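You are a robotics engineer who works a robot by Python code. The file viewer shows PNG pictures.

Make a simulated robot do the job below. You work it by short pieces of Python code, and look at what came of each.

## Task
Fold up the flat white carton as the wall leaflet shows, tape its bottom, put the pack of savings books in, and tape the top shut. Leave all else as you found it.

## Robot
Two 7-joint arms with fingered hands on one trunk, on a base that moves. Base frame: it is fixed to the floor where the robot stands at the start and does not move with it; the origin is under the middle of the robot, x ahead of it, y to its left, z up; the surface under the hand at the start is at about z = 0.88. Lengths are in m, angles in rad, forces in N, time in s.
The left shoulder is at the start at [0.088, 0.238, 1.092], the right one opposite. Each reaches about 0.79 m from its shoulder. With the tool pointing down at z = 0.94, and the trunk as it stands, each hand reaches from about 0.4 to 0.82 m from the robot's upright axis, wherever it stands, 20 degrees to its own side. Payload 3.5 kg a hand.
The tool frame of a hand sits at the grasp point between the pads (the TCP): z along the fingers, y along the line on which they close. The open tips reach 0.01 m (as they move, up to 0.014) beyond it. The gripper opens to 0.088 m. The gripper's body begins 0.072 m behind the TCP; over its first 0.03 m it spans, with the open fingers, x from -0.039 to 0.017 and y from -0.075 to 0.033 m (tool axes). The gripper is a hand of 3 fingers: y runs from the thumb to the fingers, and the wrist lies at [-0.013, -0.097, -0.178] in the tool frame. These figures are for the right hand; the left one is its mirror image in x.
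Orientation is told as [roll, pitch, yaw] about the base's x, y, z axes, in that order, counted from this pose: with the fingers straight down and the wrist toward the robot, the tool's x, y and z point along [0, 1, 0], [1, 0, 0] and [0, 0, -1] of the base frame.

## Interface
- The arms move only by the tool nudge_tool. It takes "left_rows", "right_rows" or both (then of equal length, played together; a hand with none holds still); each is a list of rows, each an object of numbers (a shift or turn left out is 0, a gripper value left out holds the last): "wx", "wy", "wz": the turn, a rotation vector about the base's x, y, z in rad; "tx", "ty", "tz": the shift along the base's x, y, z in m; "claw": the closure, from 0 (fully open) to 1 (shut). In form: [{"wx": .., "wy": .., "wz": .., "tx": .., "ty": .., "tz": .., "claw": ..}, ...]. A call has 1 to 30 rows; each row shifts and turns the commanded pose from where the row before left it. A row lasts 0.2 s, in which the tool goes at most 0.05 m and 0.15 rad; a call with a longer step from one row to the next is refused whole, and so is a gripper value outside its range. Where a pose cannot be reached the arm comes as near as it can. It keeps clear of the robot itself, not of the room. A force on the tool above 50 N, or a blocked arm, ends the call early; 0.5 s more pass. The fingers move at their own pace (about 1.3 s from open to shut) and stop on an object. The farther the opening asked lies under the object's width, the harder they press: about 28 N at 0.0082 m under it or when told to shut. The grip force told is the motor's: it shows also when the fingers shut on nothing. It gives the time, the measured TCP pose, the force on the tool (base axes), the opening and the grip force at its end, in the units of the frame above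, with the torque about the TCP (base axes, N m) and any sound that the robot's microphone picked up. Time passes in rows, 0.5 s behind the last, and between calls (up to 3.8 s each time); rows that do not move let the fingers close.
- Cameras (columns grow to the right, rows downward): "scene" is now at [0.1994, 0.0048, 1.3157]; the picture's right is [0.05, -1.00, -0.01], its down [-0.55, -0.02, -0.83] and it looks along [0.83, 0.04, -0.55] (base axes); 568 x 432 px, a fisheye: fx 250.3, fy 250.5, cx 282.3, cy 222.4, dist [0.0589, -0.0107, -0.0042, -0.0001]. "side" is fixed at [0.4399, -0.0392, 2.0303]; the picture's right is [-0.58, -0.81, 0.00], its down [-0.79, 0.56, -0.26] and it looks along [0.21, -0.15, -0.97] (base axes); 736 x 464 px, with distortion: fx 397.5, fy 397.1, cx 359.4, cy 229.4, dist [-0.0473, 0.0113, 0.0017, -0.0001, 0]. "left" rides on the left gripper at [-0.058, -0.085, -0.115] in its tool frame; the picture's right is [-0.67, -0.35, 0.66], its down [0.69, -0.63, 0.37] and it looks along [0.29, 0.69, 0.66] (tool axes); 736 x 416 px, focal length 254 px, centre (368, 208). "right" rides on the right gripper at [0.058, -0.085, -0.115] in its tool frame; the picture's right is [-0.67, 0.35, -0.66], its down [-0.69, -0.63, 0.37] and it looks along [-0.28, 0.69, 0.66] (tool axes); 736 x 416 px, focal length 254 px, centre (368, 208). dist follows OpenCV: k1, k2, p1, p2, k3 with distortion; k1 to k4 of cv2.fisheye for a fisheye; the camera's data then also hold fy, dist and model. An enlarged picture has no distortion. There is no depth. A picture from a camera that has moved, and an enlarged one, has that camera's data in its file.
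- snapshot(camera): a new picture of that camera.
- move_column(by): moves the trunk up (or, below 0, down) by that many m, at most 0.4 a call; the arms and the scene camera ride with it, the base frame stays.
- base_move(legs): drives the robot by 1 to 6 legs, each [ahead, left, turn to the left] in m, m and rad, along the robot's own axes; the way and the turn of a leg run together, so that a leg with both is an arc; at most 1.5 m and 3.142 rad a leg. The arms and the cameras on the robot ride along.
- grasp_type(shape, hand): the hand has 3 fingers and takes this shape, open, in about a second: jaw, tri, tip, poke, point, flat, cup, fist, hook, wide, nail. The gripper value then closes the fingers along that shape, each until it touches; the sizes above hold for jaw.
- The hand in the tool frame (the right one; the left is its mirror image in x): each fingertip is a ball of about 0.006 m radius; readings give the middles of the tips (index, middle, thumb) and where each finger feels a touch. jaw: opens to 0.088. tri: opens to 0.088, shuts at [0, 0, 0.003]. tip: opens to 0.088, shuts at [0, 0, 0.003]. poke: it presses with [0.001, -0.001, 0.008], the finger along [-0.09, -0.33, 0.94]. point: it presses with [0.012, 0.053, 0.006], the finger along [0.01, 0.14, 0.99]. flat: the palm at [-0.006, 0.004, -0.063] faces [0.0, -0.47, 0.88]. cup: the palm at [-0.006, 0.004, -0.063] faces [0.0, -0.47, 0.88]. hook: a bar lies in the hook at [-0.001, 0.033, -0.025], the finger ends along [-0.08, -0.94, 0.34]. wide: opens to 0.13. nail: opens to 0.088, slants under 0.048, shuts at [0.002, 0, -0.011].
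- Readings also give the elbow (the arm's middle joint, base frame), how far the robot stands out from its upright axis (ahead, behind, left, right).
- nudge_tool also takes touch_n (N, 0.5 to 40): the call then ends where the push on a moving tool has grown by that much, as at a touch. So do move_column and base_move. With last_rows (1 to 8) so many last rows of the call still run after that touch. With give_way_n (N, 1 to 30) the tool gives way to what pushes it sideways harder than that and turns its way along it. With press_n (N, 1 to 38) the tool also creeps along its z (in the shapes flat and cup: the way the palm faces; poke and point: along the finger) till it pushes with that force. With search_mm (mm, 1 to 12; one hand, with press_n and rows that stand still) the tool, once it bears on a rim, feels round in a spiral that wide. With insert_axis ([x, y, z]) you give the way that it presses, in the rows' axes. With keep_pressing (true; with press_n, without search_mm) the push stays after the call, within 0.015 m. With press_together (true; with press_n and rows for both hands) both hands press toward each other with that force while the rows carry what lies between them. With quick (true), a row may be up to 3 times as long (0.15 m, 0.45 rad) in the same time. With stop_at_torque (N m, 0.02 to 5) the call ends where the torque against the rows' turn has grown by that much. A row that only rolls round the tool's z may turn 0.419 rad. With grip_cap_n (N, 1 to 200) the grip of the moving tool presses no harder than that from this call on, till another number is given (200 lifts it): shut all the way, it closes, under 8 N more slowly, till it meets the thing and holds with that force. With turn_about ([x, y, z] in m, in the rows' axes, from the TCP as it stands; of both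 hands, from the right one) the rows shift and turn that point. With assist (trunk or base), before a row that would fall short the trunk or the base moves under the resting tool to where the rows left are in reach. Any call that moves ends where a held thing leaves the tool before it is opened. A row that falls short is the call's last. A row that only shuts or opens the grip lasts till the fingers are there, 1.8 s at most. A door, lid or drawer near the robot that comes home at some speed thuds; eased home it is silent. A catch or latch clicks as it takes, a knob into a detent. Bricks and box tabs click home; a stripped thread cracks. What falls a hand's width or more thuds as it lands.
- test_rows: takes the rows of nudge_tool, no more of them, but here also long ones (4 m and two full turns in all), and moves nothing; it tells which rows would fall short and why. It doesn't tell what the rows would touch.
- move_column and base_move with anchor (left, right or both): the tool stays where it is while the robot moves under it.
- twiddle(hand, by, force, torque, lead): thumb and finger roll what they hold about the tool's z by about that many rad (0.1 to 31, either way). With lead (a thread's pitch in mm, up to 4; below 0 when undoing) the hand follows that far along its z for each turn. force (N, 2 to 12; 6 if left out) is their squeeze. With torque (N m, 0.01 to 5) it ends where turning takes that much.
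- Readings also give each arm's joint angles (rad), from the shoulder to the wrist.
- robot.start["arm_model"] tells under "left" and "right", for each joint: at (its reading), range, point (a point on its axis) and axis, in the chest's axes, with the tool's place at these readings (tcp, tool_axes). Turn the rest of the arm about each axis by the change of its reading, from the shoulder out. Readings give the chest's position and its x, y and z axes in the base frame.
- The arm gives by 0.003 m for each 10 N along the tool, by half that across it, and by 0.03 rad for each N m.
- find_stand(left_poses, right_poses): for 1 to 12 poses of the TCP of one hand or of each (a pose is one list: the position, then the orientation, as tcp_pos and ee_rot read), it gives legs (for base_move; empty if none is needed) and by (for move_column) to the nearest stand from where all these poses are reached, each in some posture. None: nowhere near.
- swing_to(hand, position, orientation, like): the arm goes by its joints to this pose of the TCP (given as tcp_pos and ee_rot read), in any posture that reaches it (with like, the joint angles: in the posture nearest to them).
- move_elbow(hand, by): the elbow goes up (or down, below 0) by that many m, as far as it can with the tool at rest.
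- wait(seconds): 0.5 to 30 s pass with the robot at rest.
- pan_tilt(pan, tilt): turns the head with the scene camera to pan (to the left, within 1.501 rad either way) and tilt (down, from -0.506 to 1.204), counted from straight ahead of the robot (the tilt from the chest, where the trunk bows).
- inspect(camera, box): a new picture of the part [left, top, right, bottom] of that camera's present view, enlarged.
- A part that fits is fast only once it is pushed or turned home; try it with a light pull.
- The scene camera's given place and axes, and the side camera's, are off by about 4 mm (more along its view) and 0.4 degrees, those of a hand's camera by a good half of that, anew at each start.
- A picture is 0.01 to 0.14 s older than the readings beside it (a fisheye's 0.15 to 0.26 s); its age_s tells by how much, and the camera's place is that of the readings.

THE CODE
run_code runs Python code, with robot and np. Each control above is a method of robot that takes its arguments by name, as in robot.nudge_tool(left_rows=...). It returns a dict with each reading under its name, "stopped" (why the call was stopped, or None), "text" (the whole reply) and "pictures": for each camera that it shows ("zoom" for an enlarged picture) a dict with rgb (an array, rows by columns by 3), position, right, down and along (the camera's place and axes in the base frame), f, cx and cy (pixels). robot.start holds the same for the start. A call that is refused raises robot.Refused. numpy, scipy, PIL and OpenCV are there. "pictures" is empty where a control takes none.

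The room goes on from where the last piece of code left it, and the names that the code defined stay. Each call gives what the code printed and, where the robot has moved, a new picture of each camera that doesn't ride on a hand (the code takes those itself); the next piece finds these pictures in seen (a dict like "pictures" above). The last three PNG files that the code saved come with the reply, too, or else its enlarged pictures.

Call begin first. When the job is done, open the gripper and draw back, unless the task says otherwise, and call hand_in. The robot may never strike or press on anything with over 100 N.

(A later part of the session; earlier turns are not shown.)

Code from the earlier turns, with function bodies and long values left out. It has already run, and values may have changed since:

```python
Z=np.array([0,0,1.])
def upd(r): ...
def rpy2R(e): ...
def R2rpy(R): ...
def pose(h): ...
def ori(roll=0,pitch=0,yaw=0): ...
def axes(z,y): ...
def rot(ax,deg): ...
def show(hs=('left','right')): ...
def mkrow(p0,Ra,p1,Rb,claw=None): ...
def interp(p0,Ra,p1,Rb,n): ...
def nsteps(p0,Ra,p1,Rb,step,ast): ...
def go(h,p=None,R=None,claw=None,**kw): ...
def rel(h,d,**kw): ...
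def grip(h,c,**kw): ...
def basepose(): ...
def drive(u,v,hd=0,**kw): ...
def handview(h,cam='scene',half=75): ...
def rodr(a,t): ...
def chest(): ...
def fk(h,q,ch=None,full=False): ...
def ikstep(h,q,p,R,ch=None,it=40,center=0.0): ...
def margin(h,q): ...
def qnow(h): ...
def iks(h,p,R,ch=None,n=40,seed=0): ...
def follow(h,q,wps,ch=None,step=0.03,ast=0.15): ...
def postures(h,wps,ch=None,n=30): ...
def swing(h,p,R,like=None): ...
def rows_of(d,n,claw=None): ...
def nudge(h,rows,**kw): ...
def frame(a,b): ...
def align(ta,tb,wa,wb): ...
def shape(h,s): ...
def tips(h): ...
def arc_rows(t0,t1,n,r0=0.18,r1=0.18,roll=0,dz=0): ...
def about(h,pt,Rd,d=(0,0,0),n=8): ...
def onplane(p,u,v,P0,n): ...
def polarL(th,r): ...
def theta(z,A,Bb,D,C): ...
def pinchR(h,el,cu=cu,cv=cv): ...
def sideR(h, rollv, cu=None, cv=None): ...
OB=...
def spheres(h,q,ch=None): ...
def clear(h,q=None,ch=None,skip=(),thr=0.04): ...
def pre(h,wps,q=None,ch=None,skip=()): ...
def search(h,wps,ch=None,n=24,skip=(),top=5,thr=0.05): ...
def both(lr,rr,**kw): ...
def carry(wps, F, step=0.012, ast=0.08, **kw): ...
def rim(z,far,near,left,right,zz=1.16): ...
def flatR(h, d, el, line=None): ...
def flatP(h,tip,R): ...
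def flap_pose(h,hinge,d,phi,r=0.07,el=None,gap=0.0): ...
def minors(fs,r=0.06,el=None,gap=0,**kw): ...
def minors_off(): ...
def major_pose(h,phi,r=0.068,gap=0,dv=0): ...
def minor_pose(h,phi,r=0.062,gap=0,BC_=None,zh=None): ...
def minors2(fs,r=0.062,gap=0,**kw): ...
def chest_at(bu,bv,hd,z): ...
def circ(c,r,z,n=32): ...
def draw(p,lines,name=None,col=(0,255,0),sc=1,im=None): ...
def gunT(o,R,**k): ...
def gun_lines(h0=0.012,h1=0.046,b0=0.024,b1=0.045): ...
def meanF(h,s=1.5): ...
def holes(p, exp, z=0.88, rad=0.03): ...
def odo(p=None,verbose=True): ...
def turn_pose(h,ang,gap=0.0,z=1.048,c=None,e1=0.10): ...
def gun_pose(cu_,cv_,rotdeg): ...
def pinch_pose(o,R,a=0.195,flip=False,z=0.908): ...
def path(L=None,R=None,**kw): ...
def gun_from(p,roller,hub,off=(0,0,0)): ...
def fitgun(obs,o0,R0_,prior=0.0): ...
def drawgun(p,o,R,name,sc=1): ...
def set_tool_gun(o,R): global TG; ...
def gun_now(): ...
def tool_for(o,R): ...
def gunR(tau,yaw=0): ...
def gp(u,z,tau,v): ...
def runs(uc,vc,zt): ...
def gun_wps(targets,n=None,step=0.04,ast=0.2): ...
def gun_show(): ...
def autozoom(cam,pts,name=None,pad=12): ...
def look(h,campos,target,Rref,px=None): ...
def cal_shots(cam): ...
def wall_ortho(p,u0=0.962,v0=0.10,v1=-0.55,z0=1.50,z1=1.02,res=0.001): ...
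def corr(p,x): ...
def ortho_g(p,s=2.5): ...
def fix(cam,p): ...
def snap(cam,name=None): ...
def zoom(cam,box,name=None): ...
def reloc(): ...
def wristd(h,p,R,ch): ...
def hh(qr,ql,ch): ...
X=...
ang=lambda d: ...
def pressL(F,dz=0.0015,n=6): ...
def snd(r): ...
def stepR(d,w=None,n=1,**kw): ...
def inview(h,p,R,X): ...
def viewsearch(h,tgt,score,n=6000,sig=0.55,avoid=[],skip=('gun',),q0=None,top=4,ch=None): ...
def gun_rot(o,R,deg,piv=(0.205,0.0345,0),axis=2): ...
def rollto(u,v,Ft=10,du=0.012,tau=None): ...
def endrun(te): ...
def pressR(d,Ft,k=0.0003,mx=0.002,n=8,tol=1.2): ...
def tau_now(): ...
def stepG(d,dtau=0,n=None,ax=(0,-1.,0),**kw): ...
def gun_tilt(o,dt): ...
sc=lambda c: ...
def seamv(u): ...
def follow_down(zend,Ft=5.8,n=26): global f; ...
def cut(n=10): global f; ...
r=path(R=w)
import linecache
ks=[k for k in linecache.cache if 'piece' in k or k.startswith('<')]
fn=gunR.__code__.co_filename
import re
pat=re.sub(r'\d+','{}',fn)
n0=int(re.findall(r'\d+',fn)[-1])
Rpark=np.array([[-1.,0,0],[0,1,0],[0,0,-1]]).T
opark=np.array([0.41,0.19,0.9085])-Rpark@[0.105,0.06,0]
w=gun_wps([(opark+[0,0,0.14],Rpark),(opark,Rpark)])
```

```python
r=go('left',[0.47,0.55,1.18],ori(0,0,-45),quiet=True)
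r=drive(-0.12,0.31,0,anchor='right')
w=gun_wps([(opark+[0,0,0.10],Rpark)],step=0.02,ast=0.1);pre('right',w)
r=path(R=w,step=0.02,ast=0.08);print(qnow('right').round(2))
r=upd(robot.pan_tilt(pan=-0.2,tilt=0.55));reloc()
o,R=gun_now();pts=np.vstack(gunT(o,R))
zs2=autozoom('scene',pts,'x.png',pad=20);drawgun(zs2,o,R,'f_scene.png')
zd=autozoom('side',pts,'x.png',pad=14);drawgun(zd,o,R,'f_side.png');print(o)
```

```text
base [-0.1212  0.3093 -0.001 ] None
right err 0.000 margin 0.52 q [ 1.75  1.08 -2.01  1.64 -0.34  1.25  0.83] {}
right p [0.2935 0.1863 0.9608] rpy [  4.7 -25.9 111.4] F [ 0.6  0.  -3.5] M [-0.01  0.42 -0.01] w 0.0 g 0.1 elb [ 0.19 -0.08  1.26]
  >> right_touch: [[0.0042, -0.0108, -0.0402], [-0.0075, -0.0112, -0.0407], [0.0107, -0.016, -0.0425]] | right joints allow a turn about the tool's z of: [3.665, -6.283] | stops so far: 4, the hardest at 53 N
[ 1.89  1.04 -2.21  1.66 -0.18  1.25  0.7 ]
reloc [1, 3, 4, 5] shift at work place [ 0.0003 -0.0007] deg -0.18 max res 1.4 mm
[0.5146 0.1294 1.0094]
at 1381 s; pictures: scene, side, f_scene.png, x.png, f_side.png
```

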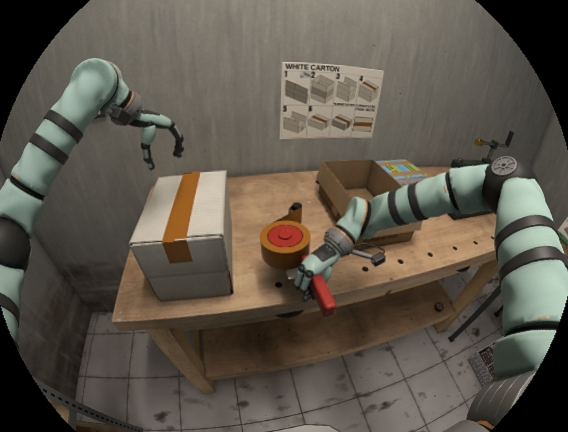

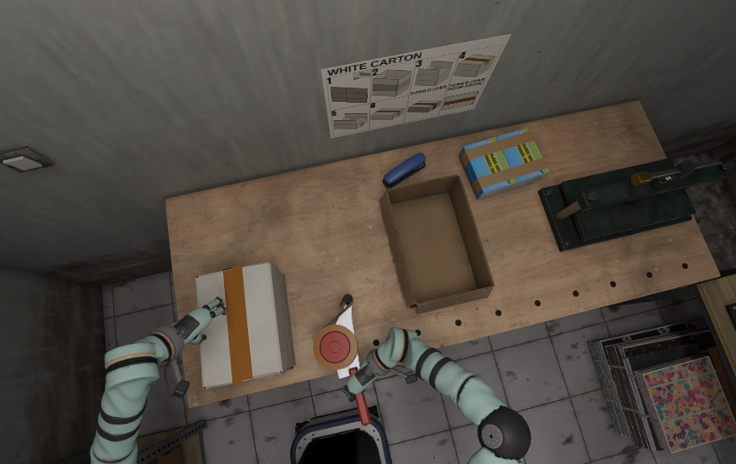

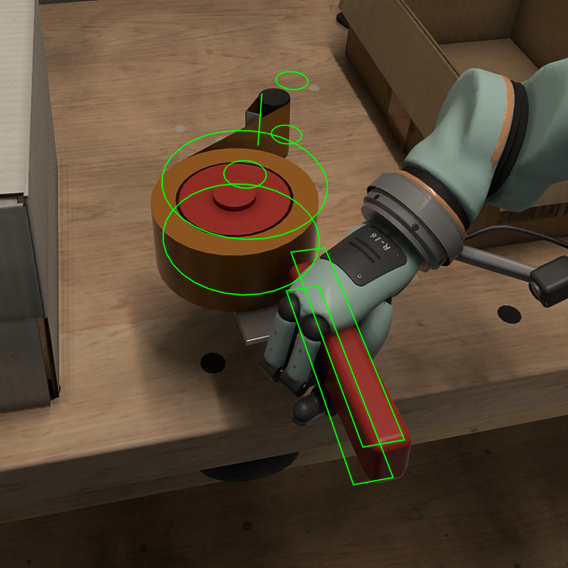

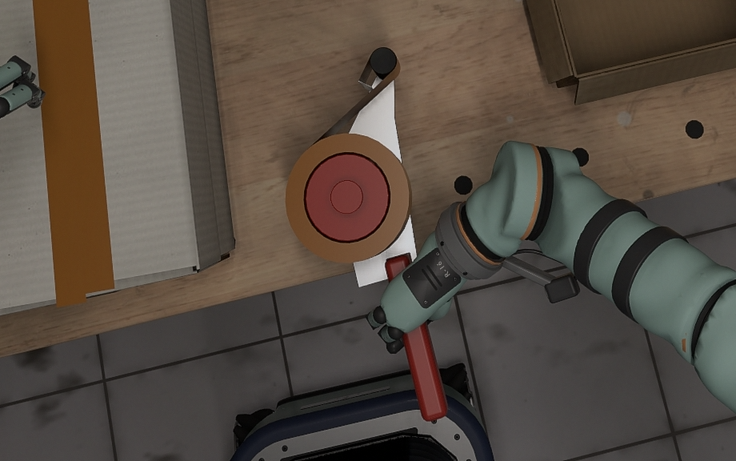

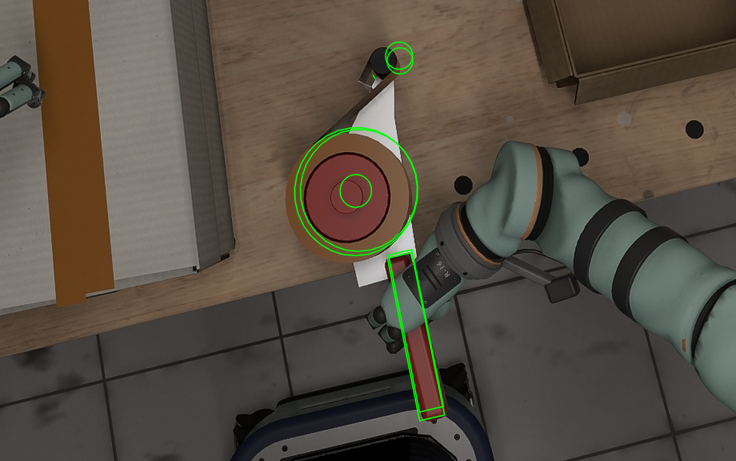

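```python
obs=[(zd,'hub',(346,197)),(zd,'roller_top',(383,61)),(zd,'hend_top',(433,417)),(zd,'plate_trail',(358,287)),(zs2,'hub',(234,195)),(zs2,'roller_top',(274,97)),(zs2,'hend_top',(391,444)),(zs2,'plate_trail',(246,344))]
o3,R3=fitgun(obs,o,R);print(o3,R3.round(3));set_tool_gun(o3,R3)
w=gun_wps([(opark+[0,0,0.025],Rpark)],step=0.01,ast=0.05);pre('right',w)
r=path(R=w,step=0.01,ast=0.05)
o,R=gun_now();pts=np.vstack(gunT(o,R))
zs2=autozoom('scene',pts,'x.png',pad=20);drawgun(zs2,o,R,'f_scene.png')
zd=autozoom('side',pts,'x.png',pad=14);drawgun(zd,o,R,'f_side.png');print(o)
```

```text
resid mm [1.2 0.8 1.  2.1 2.7 1.2 1.8 1.6]
[0.512  0.1429 0.9959] [[-0.997 -0.056 -0.048]
 [-0.055  0.998 -0.025]
 [ 0.049 -0.022 -0.999]]
gun in tool [-0.1796 -0.0927 -0.0992] 
 [[ 0.938 -0.347 -0.02 ]
 [ 0.304  0.845 -0.441]
 [ 0.17   0.407  0.897]]
right err 0.000 margin 0.40 q [ 1.57  1.03 -1.97  1.56 -0.31  1.14  0.73] {'brown': (0.033, 0), 'bench': (0.035, 5)}
right p [0.2991 0.1865 0.8892] rpy [  1.5 -26.4 109.7] F [-0.1  0.5 -3.7] M [-0.01  0.4   0.02] w 0.0 g 0.1 elb [ 0.2  -0.09  1.21]
  >> right_touch: [[0.0039, -0.0114, -0.0409], [-0.0092, -0.0107, -0.0412], [0.0098, -0.0158, -0.0433]] | right joints allow a turn about the tool's z of: [2.967, -6.283] | stops so far: 4, the hardest at 53 N
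[0.5127 0.1302 0.9326]
at 1384 s; pictures: scene, side, f_scene.png, x.png, f_side.png
```

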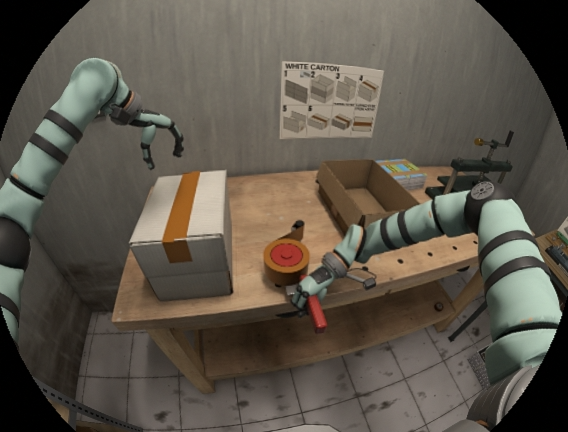

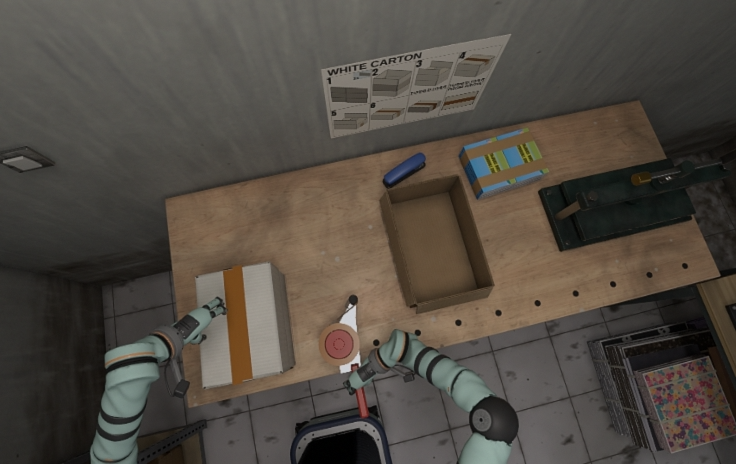

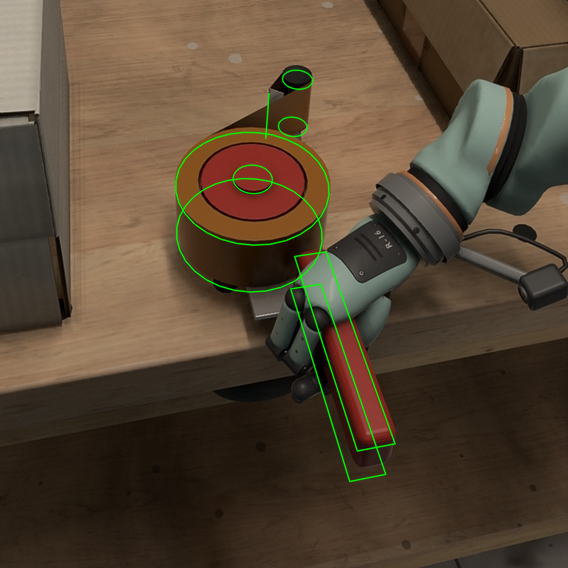

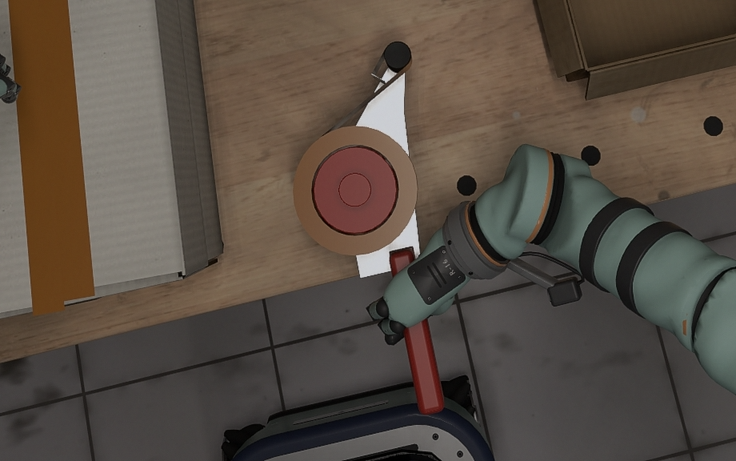

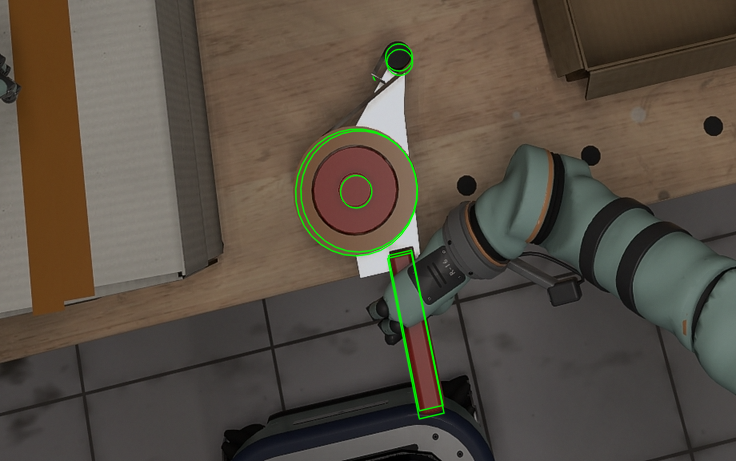

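```python
F0R=meanF('right');print(F0R)
f=stepG([0,0,-0.016])
for i in range(12):
    f=stepG([0,0,-0.002 if f[2]<1 else -0.001])
    if f[2]>3.6: break
zs2=autozoom('scene',np.vstack(gunT(*gun_now())),'x.png',pad=20);drawgun(zs2,*gun_now(),'f_scene.png')
```

```text
[ 0.0239  0.0207 -4.18  ]
[0.513  0.1304 0.9178] tau 90 F [ 0. -0.  0.] M [ 0.02  0.42 -0.04] L [-0.2 -0.1  0.2] [] 
[0.5127 0.1306 0.9146] tau 90 F [-0.2 -0.6  0.3] M [0.   0.41 0.  ] L [ 0.3 -0.3  0.4] [] 
[0.5141 0.13   0.9123] tau 90 F [-0.2 -0.2  0.1] M [ 0.05  0.41 -0.02] L [0.2 0.4 0.3] [] 
[0.5137 0.1299 0.9099] tau 90 F [-0.2  0.1 -0. ] M [ 0.02  0.41 -0.01] L [-0.1 -0.5 -0.5] [] 
[0.5128 0.1299 0.909 ] tau 90 F [-0.  -0.  -0.2] M [0.04 0.43 0.  ] L [0.1 0.2 0.4] [] 
[0.5124 0.1299 0.9063] tau 90 F [ 0.3 -0.1  0.3] M [0.01 0.43 0.02] L [ 0.2 -0.1 -1.3] [] 
[0.5129 0.1296 0.9059] tau 90 F [0.1 0.3 1.3] M [0.03 0.3  0.01] L [1.  0.4 0.1] [] 
[0.5128 0.1294 0.9067] tau 90 F [-0.1  0.3  2.9] M [0.06 0.09 0.04] L [ 0.3 -0.1  0.5] [] 
[0.5127 0.1293 0.9065] tau 90 F [-0.2 -0.2  5.2] M [ 0.13  0.11 -0.05] L [ 0.2 -0.3  0. ] []
at 1396 s; pictures: scene, side, x.png, f_scene.png
```

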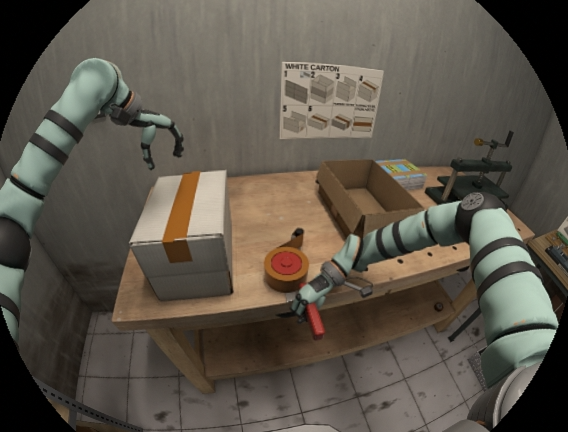

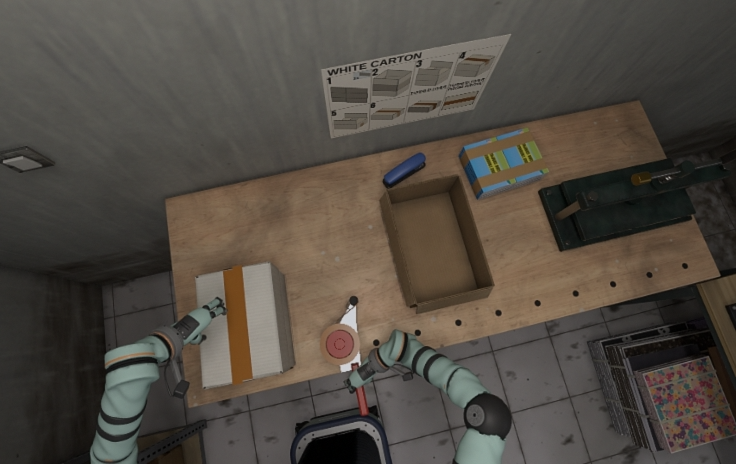

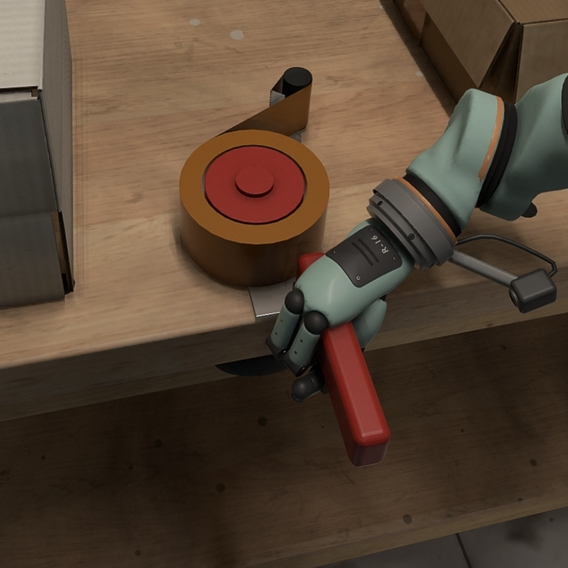

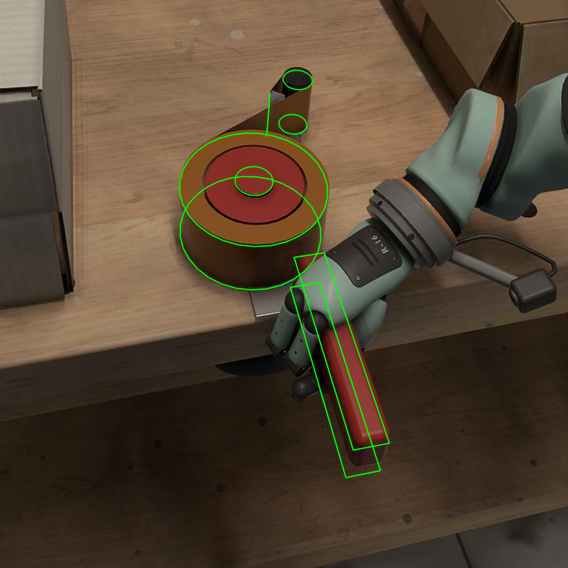

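```python
f=stepG([0,0,0.0005])
PARK=dict(tool=pose('right'),gun=gun_now(),TG=TG,q=qnow('right'),base=basepose(),chest=chest()[0]);print(PARK)
r=upd(robot.nudge_tool(right_rows=[{'claw':0.0}]))
r=upd(robot.grasp_type(shape='jaw',hand='right'));print(snd(r))
r=upd(robot.wait(seconds=1.5));show(['right']);print(r['right_fingertips'],snd(r))
zs2=autozoom('scene',np.vstack(gunT(*PARK['gun'])),'x.png',pad=20);drawgun(zs2,*PARK['gun'],'f_scene.png')
pr=snap('right','s_right.png');PARK['pic']=pr
```

```text
[0.5127 0.1293 0.9065] tau 90 F [-0.4 -0.3  5.7] M [0.11 0.1  0.01] L [ 0.3 -0.2  0.2] [] 
{'tool': (array([0.2996, 0.1859, 0.8611]), array([[-0.9378, -0.3052, -0.1655],
       [-0.3468,  0.8434,  0.4103],
       [ 0.0144,  0.4422, -0.8968]])), 'gun': (array([0.5127, 0.1293, 0.9065]), array([[-1.    ,  0.0006,  0.0048],
       [ 0.0006,  1.    ,  0.0031],
       [-0.0048,  0.0031, -1.    ]])), 'TG': (array([-0.1796, -0.0927, -0.0992]), array([[ 0.9375, -0.3473, -0.0199],
       [ 0.3036,  0.8446, -0.441 ],
       [ 0.17  ,  0.4074,  0.8973]])), 'q': array([ 1.62 ,  0.951, -2.14 ,  1.529, -0.129,  1.126,  0.55 ]), 'base': (np.float64(-0.12122921202860963), np.float64(0.309344400548842), np.float64(-0.0010462475532702076)), 'chest': array([-0.1089,  0.3119,  1.1632])}
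[]
right p [0.2999 0.186  0.8621] rpy [  0.7 -26.2 110. ] F [-1.  -0.8  6.1] M [-0.04 -0.01  0.  ] w 0.0827 g 0.1 elb [ 0.21 -0.08  1.19]
  >> left_mean force: [-0.04, 0.19, -0.1] | right_mean force: [-0.71, -0.34, 6.1] | right_touch: [[0.0097, 0.0186, -0.0619], -, -] | stops so far: 4, the hardest at 53 N
[[0.005, 0.0496, 0.0017], [-0.0086, 0.0502, 0.0028], [0.0001, -0.0497, 0.0015]] []
at 1405 s; pictures: scene, side, x.png, f_scene.png, s_right.png
```

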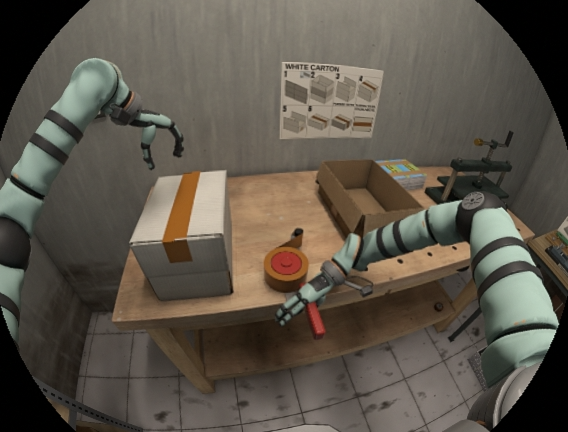

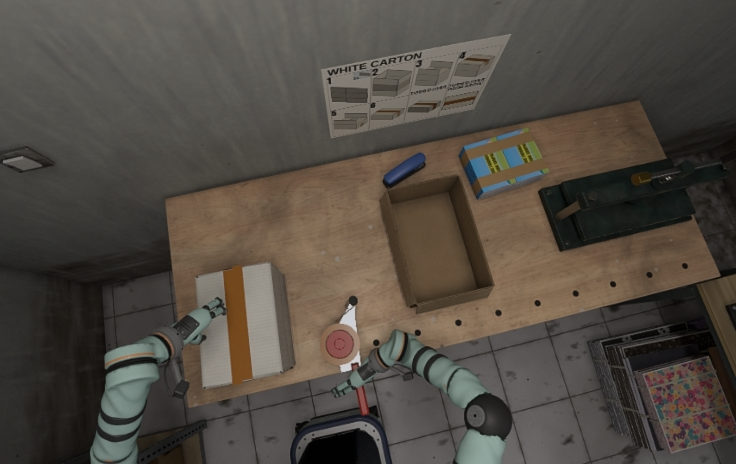

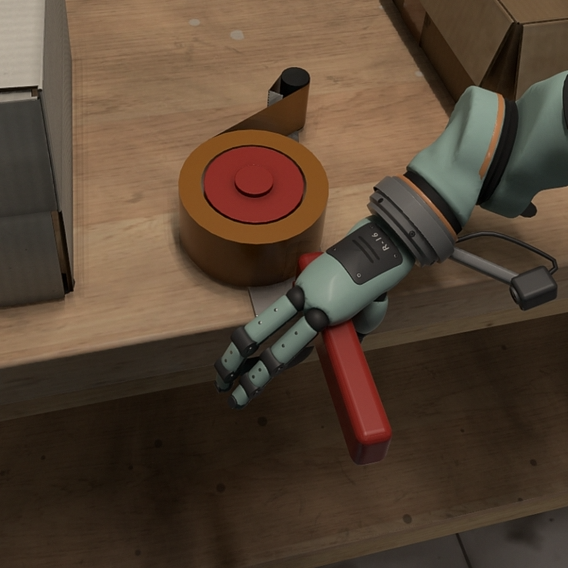

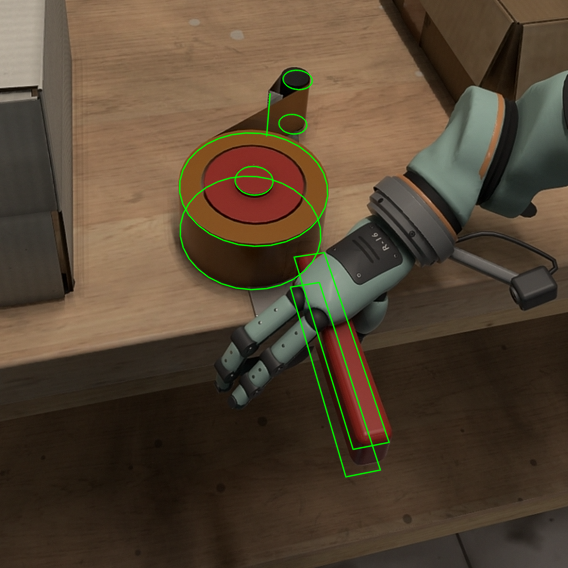

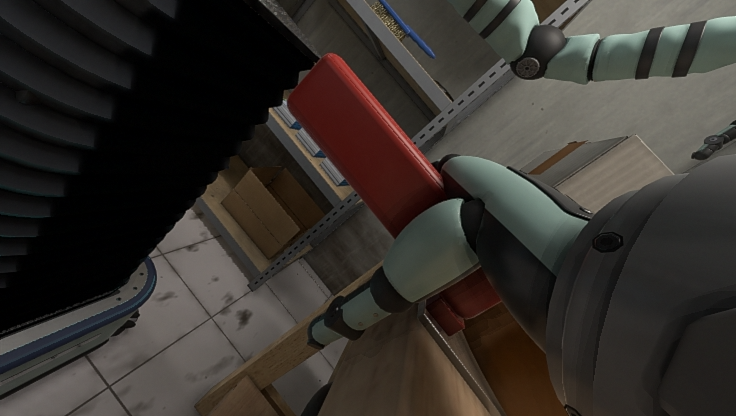

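```python
r=rel('right',[0,-0.002,0.005],step=0.002,quiet=True);print(meanF('right',0.6))
r=rel('right',np.array([0,-0.41,0.9])*0.11,step=0.006,touch_n=2.5)
zd=autozoom('side',np.vstack(gunT(*PARK['gun'])),'x.png',pad=14);drawgun(zd,*PARK['gun'],'f_side.png');PARK['side']=zd
```

```text
[0.0765 0.4966 0.02  ]
right p [0.2999 0.1406 0.9628] rpy [  1.5 -26.1 109.7] F [-0.1  0.4 -1. ] M [ 0.06 -0.01  0.01] w 0.0827 g 0.0 elb [ 0.16 -0.12  1.25]
  >> right joints allow a turn about the tool's z of: [3.84, -4.887] | stops so far: 4, the hardest at 53 N
at 1411 s; pictures: scene, side, x.png, f_side.png
```

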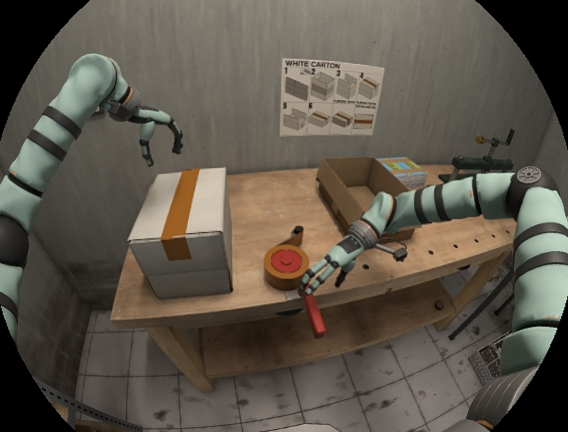

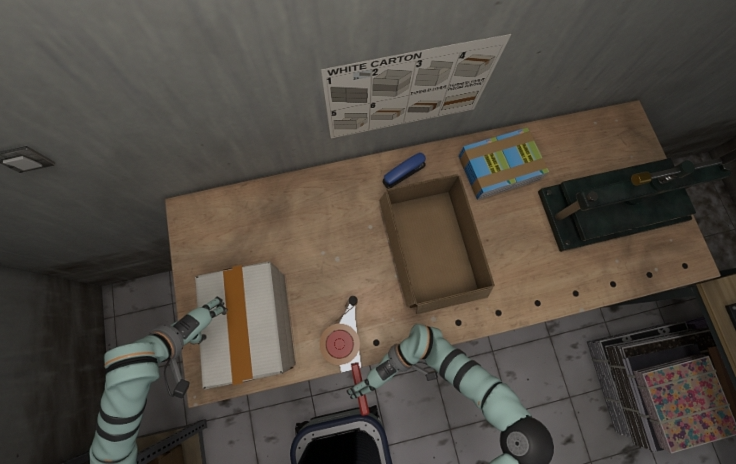

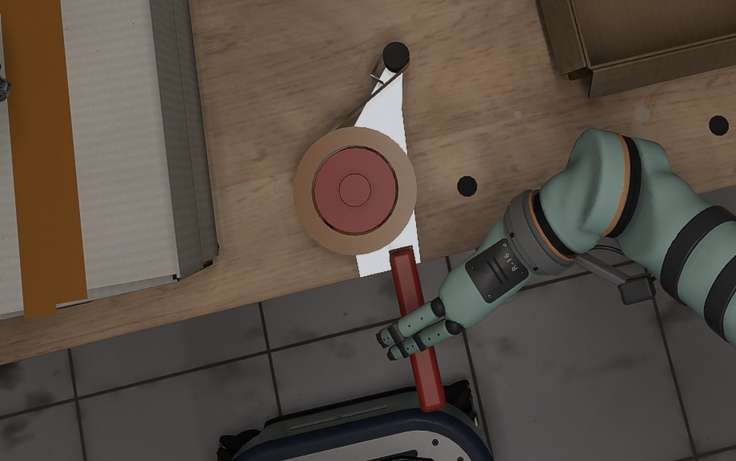

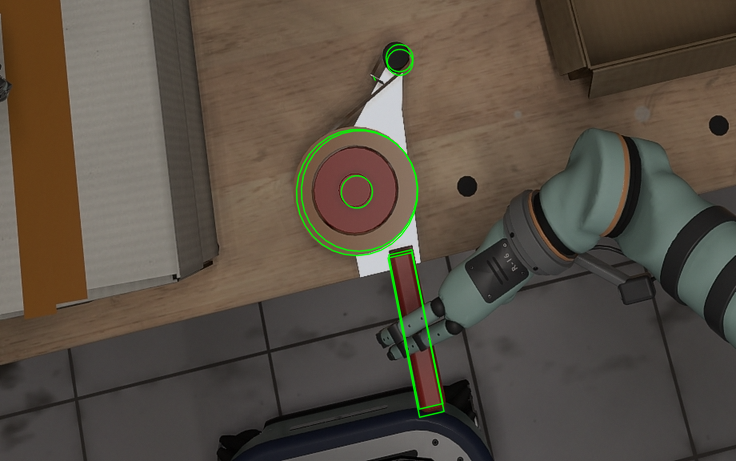

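```python
OB['gun']=([0.335,0.11,0.88],[0.53,0.245,0.94]);OB['handle']=([0.213,0.15,0.89],[0.35,0.18,0.927])
r=rel('right',[0.02,-0.02,0.12],quiet=True)
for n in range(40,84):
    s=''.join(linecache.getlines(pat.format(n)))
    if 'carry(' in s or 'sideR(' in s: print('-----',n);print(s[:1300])
```

```text
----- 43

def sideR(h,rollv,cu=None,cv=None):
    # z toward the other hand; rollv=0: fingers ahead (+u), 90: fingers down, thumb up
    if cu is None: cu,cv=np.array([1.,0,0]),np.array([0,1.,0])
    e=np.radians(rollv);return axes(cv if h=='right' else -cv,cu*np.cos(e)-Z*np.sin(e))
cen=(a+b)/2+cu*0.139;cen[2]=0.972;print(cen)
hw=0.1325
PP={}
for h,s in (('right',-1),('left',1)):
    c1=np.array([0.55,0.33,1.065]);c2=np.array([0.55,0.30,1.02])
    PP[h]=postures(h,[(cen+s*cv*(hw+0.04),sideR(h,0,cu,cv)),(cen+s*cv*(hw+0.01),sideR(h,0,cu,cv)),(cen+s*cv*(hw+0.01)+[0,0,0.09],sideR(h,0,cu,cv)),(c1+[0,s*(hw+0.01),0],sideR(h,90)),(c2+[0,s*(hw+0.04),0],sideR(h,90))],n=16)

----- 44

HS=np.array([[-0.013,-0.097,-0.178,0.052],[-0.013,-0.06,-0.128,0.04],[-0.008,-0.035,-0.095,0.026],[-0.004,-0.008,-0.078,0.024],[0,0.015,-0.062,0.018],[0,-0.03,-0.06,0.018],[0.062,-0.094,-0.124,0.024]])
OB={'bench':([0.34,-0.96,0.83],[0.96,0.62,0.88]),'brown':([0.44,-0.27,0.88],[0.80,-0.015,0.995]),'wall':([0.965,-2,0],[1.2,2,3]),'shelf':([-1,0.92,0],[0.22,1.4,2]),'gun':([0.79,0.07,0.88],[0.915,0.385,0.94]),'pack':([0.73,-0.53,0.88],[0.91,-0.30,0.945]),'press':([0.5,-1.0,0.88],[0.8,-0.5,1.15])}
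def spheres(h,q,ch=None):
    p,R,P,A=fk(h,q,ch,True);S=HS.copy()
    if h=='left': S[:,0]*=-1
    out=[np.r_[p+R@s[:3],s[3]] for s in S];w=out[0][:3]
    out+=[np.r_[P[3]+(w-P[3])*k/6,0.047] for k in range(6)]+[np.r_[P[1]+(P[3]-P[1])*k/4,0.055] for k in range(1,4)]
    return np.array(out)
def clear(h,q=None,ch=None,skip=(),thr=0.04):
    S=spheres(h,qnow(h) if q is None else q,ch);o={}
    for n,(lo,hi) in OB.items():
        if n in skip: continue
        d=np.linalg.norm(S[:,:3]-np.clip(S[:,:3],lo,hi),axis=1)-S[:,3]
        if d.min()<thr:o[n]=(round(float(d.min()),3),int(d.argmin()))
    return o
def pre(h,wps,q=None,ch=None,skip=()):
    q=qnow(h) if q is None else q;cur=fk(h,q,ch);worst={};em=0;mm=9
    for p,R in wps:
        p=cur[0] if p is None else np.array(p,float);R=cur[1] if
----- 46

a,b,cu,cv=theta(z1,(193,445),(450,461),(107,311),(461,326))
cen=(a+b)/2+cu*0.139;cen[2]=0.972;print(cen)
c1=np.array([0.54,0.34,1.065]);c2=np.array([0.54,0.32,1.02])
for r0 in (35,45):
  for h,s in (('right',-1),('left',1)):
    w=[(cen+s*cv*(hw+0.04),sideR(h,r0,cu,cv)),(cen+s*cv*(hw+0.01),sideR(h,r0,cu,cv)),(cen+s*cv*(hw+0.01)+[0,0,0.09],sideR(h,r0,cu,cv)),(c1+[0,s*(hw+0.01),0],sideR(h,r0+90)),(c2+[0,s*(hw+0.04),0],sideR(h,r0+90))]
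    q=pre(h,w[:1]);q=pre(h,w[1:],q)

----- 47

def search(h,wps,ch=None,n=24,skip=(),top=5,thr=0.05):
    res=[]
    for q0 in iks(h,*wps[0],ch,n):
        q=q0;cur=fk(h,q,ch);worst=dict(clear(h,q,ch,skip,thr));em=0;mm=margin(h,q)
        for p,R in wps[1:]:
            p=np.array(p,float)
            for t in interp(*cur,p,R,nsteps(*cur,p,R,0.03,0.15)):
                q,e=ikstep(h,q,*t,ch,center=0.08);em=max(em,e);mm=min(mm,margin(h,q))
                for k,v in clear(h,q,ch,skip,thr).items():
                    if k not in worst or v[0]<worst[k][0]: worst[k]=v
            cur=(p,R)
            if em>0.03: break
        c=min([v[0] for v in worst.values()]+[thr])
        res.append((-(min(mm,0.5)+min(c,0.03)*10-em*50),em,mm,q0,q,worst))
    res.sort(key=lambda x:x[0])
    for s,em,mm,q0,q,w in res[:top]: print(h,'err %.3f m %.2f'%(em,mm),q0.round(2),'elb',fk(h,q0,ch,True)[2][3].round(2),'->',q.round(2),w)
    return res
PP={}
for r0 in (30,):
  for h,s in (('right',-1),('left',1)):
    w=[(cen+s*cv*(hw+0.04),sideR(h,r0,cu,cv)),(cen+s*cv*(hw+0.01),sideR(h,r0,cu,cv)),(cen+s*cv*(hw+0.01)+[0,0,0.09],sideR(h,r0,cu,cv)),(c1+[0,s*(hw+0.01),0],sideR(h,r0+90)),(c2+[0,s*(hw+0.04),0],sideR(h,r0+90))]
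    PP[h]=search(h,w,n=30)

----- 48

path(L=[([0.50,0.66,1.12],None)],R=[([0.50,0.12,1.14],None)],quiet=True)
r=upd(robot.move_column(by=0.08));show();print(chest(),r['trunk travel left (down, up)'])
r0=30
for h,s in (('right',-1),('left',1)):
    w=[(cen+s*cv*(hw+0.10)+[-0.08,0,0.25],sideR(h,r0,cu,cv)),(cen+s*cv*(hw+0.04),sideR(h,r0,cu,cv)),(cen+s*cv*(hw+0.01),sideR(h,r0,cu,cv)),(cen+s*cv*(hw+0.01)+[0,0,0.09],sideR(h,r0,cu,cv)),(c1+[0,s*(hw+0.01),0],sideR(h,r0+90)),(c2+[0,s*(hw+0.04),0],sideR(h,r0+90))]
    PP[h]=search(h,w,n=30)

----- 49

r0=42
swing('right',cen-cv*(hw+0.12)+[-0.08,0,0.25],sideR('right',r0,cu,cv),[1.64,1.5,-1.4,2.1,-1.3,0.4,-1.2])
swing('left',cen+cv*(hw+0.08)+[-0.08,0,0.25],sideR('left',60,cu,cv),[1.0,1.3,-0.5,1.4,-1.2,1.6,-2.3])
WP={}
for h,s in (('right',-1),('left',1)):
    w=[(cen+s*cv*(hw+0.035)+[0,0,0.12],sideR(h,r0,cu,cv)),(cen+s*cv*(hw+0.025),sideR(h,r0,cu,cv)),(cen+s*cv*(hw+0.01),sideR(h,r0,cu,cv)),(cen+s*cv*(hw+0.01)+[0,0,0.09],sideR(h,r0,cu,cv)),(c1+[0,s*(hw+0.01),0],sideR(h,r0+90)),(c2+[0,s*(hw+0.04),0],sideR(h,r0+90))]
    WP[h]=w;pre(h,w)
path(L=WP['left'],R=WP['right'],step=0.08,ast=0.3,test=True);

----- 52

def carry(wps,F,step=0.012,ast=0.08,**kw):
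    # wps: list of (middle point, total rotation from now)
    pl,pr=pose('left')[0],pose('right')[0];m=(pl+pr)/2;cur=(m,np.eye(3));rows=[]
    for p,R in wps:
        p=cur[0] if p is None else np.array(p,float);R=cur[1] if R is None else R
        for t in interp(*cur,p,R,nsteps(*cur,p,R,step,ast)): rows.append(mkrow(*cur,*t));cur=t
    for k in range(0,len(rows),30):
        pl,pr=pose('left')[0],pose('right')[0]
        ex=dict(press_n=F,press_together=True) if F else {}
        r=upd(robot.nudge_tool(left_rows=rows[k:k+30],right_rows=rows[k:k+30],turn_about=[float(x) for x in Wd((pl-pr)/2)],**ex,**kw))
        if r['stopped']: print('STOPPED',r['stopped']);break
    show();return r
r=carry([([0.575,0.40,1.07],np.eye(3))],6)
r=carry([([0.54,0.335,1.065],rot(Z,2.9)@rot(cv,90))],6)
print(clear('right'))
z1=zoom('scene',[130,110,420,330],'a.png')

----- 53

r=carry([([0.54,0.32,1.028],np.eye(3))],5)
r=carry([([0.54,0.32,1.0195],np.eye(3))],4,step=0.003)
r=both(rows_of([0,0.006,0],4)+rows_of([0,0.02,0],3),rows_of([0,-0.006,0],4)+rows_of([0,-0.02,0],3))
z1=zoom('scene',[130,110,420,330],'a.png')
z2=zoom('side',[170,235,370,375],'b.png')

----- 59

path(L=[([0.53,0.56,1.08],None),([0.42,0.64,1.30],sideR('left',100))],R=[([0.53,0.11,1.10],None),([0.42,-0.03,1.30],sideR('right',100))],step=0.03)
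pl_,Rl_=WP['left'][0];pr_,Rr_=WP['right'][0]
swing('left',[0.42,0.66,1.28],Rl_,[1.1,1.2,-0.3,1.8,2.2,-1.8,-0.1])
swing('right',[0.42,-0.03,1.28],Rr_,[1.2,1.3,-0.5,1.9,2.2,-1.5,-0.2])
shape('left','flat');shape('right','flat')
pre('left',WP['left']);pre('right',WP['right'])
at 1413 s; pictures: scene, side
```

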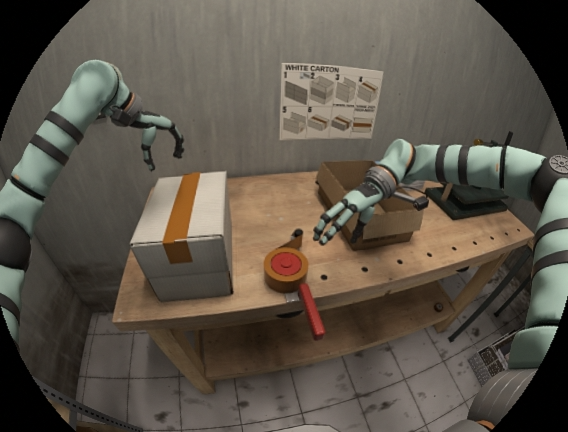

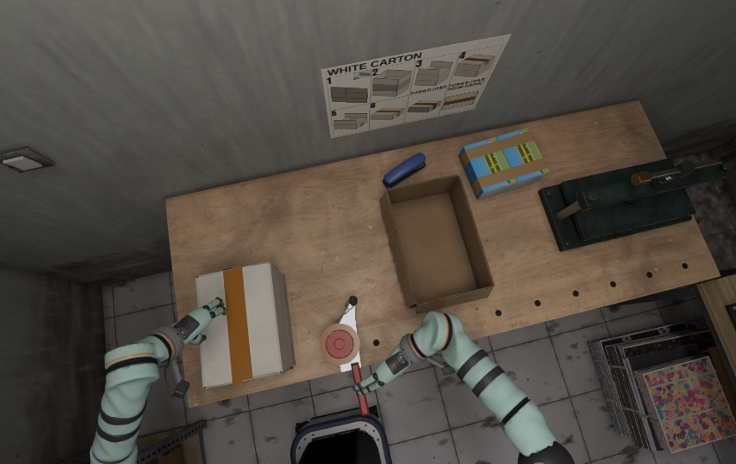

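```python
zd=zoom('side',[175,250,315,400],'f_side.png')
cen=np.array([0.499,0.410,1.027]);hw=0.093
yaw0=-3.7;cu=rot(Z,yaw0)@X;cv=rot(Z,yaw0)@np.array([0,1.,0])
def rollwps(h,r0,cen,c1,c2,cu,cv):
    s=1 if h=='left' else -1;Y=np.array([0,1.,0])
    return [(cen+s*cv*(hw+0.04)+[0,0,0.05],sideR(h,r0,cu,cv)),(cen+s*cv*(hw+0.01),sideR(h,r0,cu,cv)),(cen+s*cv*(hw+0.01)+[0,0,0.07],sideR(h,r0,cu,cv)),(c1+s*Y*(hw+0.01),sideR(h,r0+90)),(c2+s*Y*(hw+0.01),sideR(h,r0+90)),(c2+s*Y*(hw+0.04),sideR(h,r0+90))]
for bu,zz in [(-0.03,1.16),(0.03,1.16),(0.0,1.22)]:
    ch=chest_at(bu,0.41,0,zz);print(bu,zz)
    for h in ('right','left'):
        search(h,rollwps(h,40,cen,np.array([0.53,0.41,1.10]),np.array([0.53,0.41,0.935]),cu,cv),ch,n=20,top=2,skip=('white',))
```

```text
-0.03 1.16
right err 0.000 m 0.49 [ 0.85  1.23 -0.98  1.89 -1.89 -0.55 -1.62] elb [ 0.19 -0.08  1.09] -> [ 1.46  0.74 -1.75  0.75 -0.75  1.88 -1.85] {'gun': (-0.02, 3), 'handle': (0.017, 0), 'bench': (0.026, 4)}
right err 0.000 m 0.49 [ 1.46  1.3  -1.82  1.89 -1.38 -1.02 -1.66] elb [ 0.23 -0.06  1.19] -> [ 1.37  0.75 -1.5   0.75 -0.98  1.91 -1.78] {'gun': (-0.02, 3), 'handle': (0.017, 0), 'bench': (0.026, 4)}
left err 0.000 m 0.09 [ 1.55  1.21 -1.92  1.71 -1.52 -1.12 -1.36] elb [0.25 0.86 1.2 ] -> [ 1.59  0.69 -2.16  0.75 -2.34 -1.89  2.35] {'shelf': (0.01, 7), 'bench': (0.026, 4)}
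left err 0.000 m 0.10 [ 1.09  1.22 -1.25  1.71 -2.01 -0.77 -1.27] elb [0.22 0.89 1.12] -> [ 1.59  0.69 -2.16  0.75 -2.34 -1.89  2.35] {'shelf': (-0.013, 7), 'bench': (0.026, 4)}
0.03 1.16
right err 0.000 m 0.25 [ 0.59  1.28 -0.78  2.11 -1.83 -0.48 -1.81] elb [ 0.2  -0.1   1.08] -> [ 1.53  0.97 -1.88  1.25 -0.54  1.53 -1.73] {'gun': (-0.02, 3), 'handle': (0.017, 0), 'bench': (0.026, 4)}
right err 0.000 m 0.25 [ 1.44  1.41 -1.85  2.12 -1.32 -1.05 -1.81] elb [ 0.26 -0.08  1.2 ] -> [ 1.47  0.99 -1.78  1.25 -0.63  1.54 -1.68] {'gun': (-0.02, 3), 'handle': (0.017, 0), 'bench': (0.026, 4)}
left err 0.000 m 0.05 [ 1.47  1.36 -1.85  1.96 -1.54 -1.06 -1.53] elb [0.28 0.89 1.2 ] -> [ 1.71  0.89 -2.26  1.24 -2.48 -1.54  2.11] {'shelf': (-0.0, 7), 'bench': (0.026, 4)}
left err 0.000 m 0.05 [ 0.87  1.32 -1.08  1.96 -1.99 -0.68 -1.43] elb [0.24 0.91 1.11] -> [ 1.71  0.89 -2.26  1.24 -2.48 -1.54  2.11] {'shelf': (-0.028, 7), 'bench': (0.026, 4)}
0.0 1.22
right err 0.000 m 0.52 [ 0.74  1.14 -1.11  1.8  -1.92 -0.7  -1.62] elb [ 0.2  -0.07  1.13] -> [ 1.27  0.62 -1.73  0.6  -0.81  1.9  -1.94] {'gun': (-0.02, 3), 'handle': (0.017, 0), 'bench': (0.026, 4)}
right err 0.000 m 0.06 [ 1.29  1.18 -1.87  1.81 -1.38 -1.16 -1.66] elb [ 0.25 -0.05  1.22] -> [ 1.38  0.57 -2.16  0.59 -2.34 -1.9   2.3 ] {'gun': (-0.02, 3), 'handle': (0.017, 0), 'bench': (0.026, 4)}
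left err 0.000 m 0.11 [ 0.93  1.12 -1.3   1.63 -2.02 -0.87 -1.3 ] elb [0.23 0.88 1.15] -> [ 1.38  0.57 -2.15  0.59 -2.34 -1.9   2.3 ] {'shelf': (-0.006, 7), 'bench': (0.026, 4)}
left err 0.044 m 0.04 [ 0.56 -0.2   0.68  1.61  1.96 -1.81  0.51] elb [0.19 0.59 0.96] -> [ 1.1   0.82 -0.83  1.22  2.82 -1.75  2.96] {'bench': (0.047, 10)}
at 1413 s; pictures: f_side.png
```

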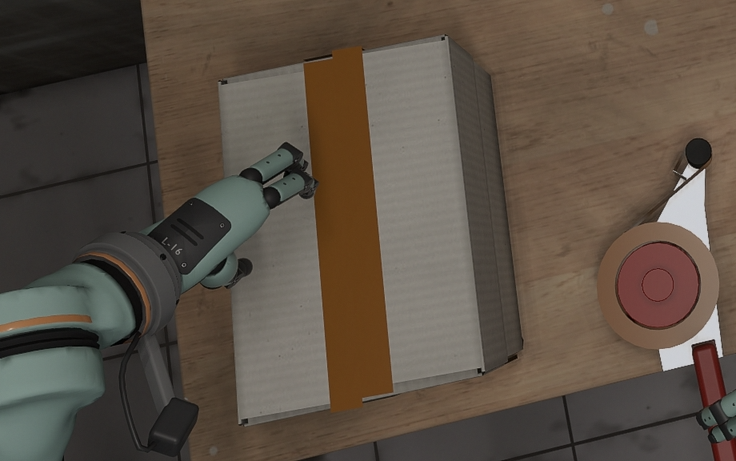

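```python
def two(h,r0):
    w1=rollwps(h,r0,cen,np.array([0.53,0.40,1.10]),np.array([0.55,0.39,1.0135]),cu,cv)
    c=np.array([0.55,0.39,1.0135]);Y=np.array([0,1.,0])
    w2=rollwps(h,r0,c,np.array([0.58,0.39,1.06]),np.array([0.61,0.39,0.932]),X,Y)
    return w1+w2
for bu,bv,zz in [(0.0,0.33,1.18)]:
    ch=chest_at(bu,bv,0,zz);print(bu,bv,zz)
    for h,r0 in (('right',35),('left',35),('left',50)):
        print(r0);search(h,two(h,r0),ch,n=24,top=3,skip=('white',))
```

```text
0.0 0.33 1.18
35
right err 0.035 m 0.04 [ 0.36 -0.08  0.13  1.87  1.82 -1.09  0.17] elb [0.15 0.12 0.89] -> [ 1.36  0.27 -0.91  0.14  2.82 -2.1   2.63] {'bench': (0.002, 10), 'gun': (-0.046, 0), 'handle': (-0.03, 10), 'brown': (0.036, 12)}
right err 0.035 m 0.04 [ 1.29  1.08 -1.66  1.9   1.28  1.05  0.54] elb [ 0.29 -0.11  1.16] -> [ 1.36  0.27 -0.91  0.14  2.82 -2.1   2.63] {'gun': (-0.046, 0), 'handle': (0.008, 10), 'bench': (0.002, 10), 'brown': (0.036, 12)}
right err 0.035 m 0.04 [ 0.39  0.42 -0.27  1.87 -1.22  0.48  2.72] elb [ 0.16 -0.02  0.92] -> [ 1.36  0.27 -0.91  0.14  2.82 -2.1   2.63] {'gun': (-0.046, 0), 'handle': (-0.002, 12), 'bench': (0.002, 10), 'brown': (0.036, 12)}
35
left err 0.045 m 0.12 [ 0.92  1.29 -1.22  1.59 -2.05 -1.14 -1.15] elb [0.21 0.83 1.14] -> [ 1.47  0.61 -2.29  0.47 -2.21 -1.96  2.28] {'shelf': (0.04, 7), 'bench': (0.013, 4)}
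left err 0.045 m 0.09 [ 1.36  1.3  -1.87  1.59 -1.63 -1.42 -1.24] elb [0.25 0.81 1.2 ] -> [ 1.47  0.61 -2.29  0.47 -2.21 -1.96  2.28] {'bench': (0.013, 4)}
left err 0.059 m 0.04 [ 0.43  0.39  0.26  1.57  2.48 -1.32  0.13] elb [0.18 0.68 0.93] -> [ 1.06  1.   -0.68  1.36  2.82 -1.79  2.96] {'bench': (0.033, 10)}
50
left err 0.073 m 0.04 [ 1.24  1.51 -1.53  1.82 -2.26 -0.66 -0.53] elb [0.19 0.84 1.21] -> [ 1.46  0.64 -2.29  0.53 -2.16 -2.05  2.51] {'shelf': (0.035, 7), 'bench': (0.012, 4)}
left err 0.085 m 0.04 [ 0.38  0.93 -0.1   1.78 -1.3   0.86 -2.68] elb [0.15 0.8  1.01] -> [ 1.37  0.65 -1.38  0.47 -1.08  2.09 -1.76] {}
left err 0.085 m 0.04 [ 0.42  0.49  0.27  1.78 -1.92  1.4  -2.7 ] elb [0.17 0.71 0.94] -> [ 1.37  0.65 -1.38  0.47 -1.08  2.09 -1.76] {}
at 1413 s; pictures: none, as the robot has not moved
```

```python
Y=np.array([0,1.,0])
OB['gun']=([0.335,0.125,0.88],[0.468,0.245,0.94]);OB['nose']=([0.46,0.115,0.88],[0.53,0.19,0.936])
def rollw(h,r0,dr,cen,c1,c2,cu,cv):
    s=1 if h=='left' else -1
    return [(cen+s*cv*(hw+0.04)+[0,0,0.05],sideR(h,r0,cu,cv)),(cen+s*cv*(hw+0.01),sideR(h,r0,cu,cv)),(cen+s*cv*(hw+0.01)+[0,0,0.07],sideR(h,r0,cu,cv)),(c1+s*Y*(hw+0.01),sideR(h,r0+dr)),(c2+s*Y*(hw+0.01),sideR(h,r0+dr)),(c2+s*Y*(hw+0.04),sideR(h,r0+dr))]
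def two(h,r0):
    c=np.array([0.52,0.40,1.0135])
    return rollw(h,r0,-90,cen,np.array([0.53,0.40,1.10]),c,cu,cv)+rollw(h,r0,-90,c,np.array([0.58,0.40,1.06]),np.array([0.62,0.40,0.932]),X,Y)
RS={}
for bu,bv,zz in [(0.02,0.36,1.17)]:
    ch=chest_at(bu,bv,0,zz);print(bu,bv,zz)
    for h,r0 in (('right',140),('left',135),('left',120)):
        print(r0);RS[h,r0]=search(h,two(h,r0),ch,n=24,top=3,skip=('white',))
```

```text
0.02 0.36 1.17
140
right err 0.000 m 0.49 [ 2.01  1.21 -2.08  1.81 -0.27  0.91 -1.6 ] elb [ 0.29 -0.06  1.3 ] -> [ 1.09  0.91 -1.2   1.34 -0.87  0.55 -2.2 ] {'nose': (0.012, 0), 'bench': (0.023, 4), 'brown': (0.011, 10), 'gun': (0.043, 12)}
right err 0.000 m 0.56 [ 0.82  0.64 -0.18  1.79 -2.08  2.   -1.07] elb [ 0.29 -0.02  1.01] -> [ 0.79  0.66 -0.54  1.32 -1.71  0.97 -2.02] {'nose': (0.012, 0), 'brown': (0.008, 10), 'bench': (0.023, 4), 'gun': (0.026, 12)}
right err 0.000 m 0.53 [ 1.53  1.26 -1.42  1.82 -0.82  1.03 -1.2 ] elb [ 0.29 -0.1   1.22] -> [ 1.01  0.87 -1.04  1.34 -1.09  0.62 -2.1 ] {'nose': (0.012, 0), 'brown': (0.004, 10), 'bench': (0.023, 4), 'gun': (0.04, 12)}
135
left err 0.000 m 0.57 [ 1.06  1.2  -0.76  1.53 -1.32  1.73 -1.52] elb [0.27 0.83 1.14] -> [ 0.77  0.84 -0.61  1.27 -1.35  0.93 -2.33] {'shelf': (0.014, 7), 'bench': (0.023, 4)}
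left err 0.000 m 0.50 [ 1.84  1.31 -1.96  1.54 -0.57  1.41 -1.88] elb [0.28 0.81 1.27] -> [ 0.95  1.   -1.03  1.28 -0.82  0.72 -2.5 ] {'shelf': (0.006, 7), 'bench': (0.023, 4)}
left err 0.000 m 0.04 [ 2.17  0.16  2.53  1.53 -0.67 -2.61  1.73] elb [0.36 0.52 1.3 ] -> [ 1.58 -0.07  2.2   1.27  0.28 -2.22  0.87] {'bench': (0.023, 4)}
120
left err 0.000 m 0.39 [ 1.04  1.21 -0.73  1.56 -1.32  1.68 -1.54] elb [0.27 0.84 1.14] -> [ 0.67  0.77 -0.48  1.28 -1.32  0.85 -2.61] {'shelf': (0.012, 7), 'bench': (0.027, 4)}
left err 0.000 m 0.30 [ 1.85  1.33 -1.97  1.57 -0.55  1.35 -1.91] elb [0.27 0.81 1.28] -> [ 0.75  0.88 -0.71  1.29 -1.    0.71 -2.7 ] {'shelf': (0.002, 7), 'bench': (0.027, 4)}
left err 0.000 m 0.04 [ 2.18  0.16  2.53  1.56 -0.7  -2.55  1.63] elb [0.36 0.52 1.3 ] -> [ 1.54 -0.09  2.21  1.29  0.48 -2.24  0.67] {'bench': (0.026, 4)}
at 1413 s; pictures: none, as the robot has not moved
```

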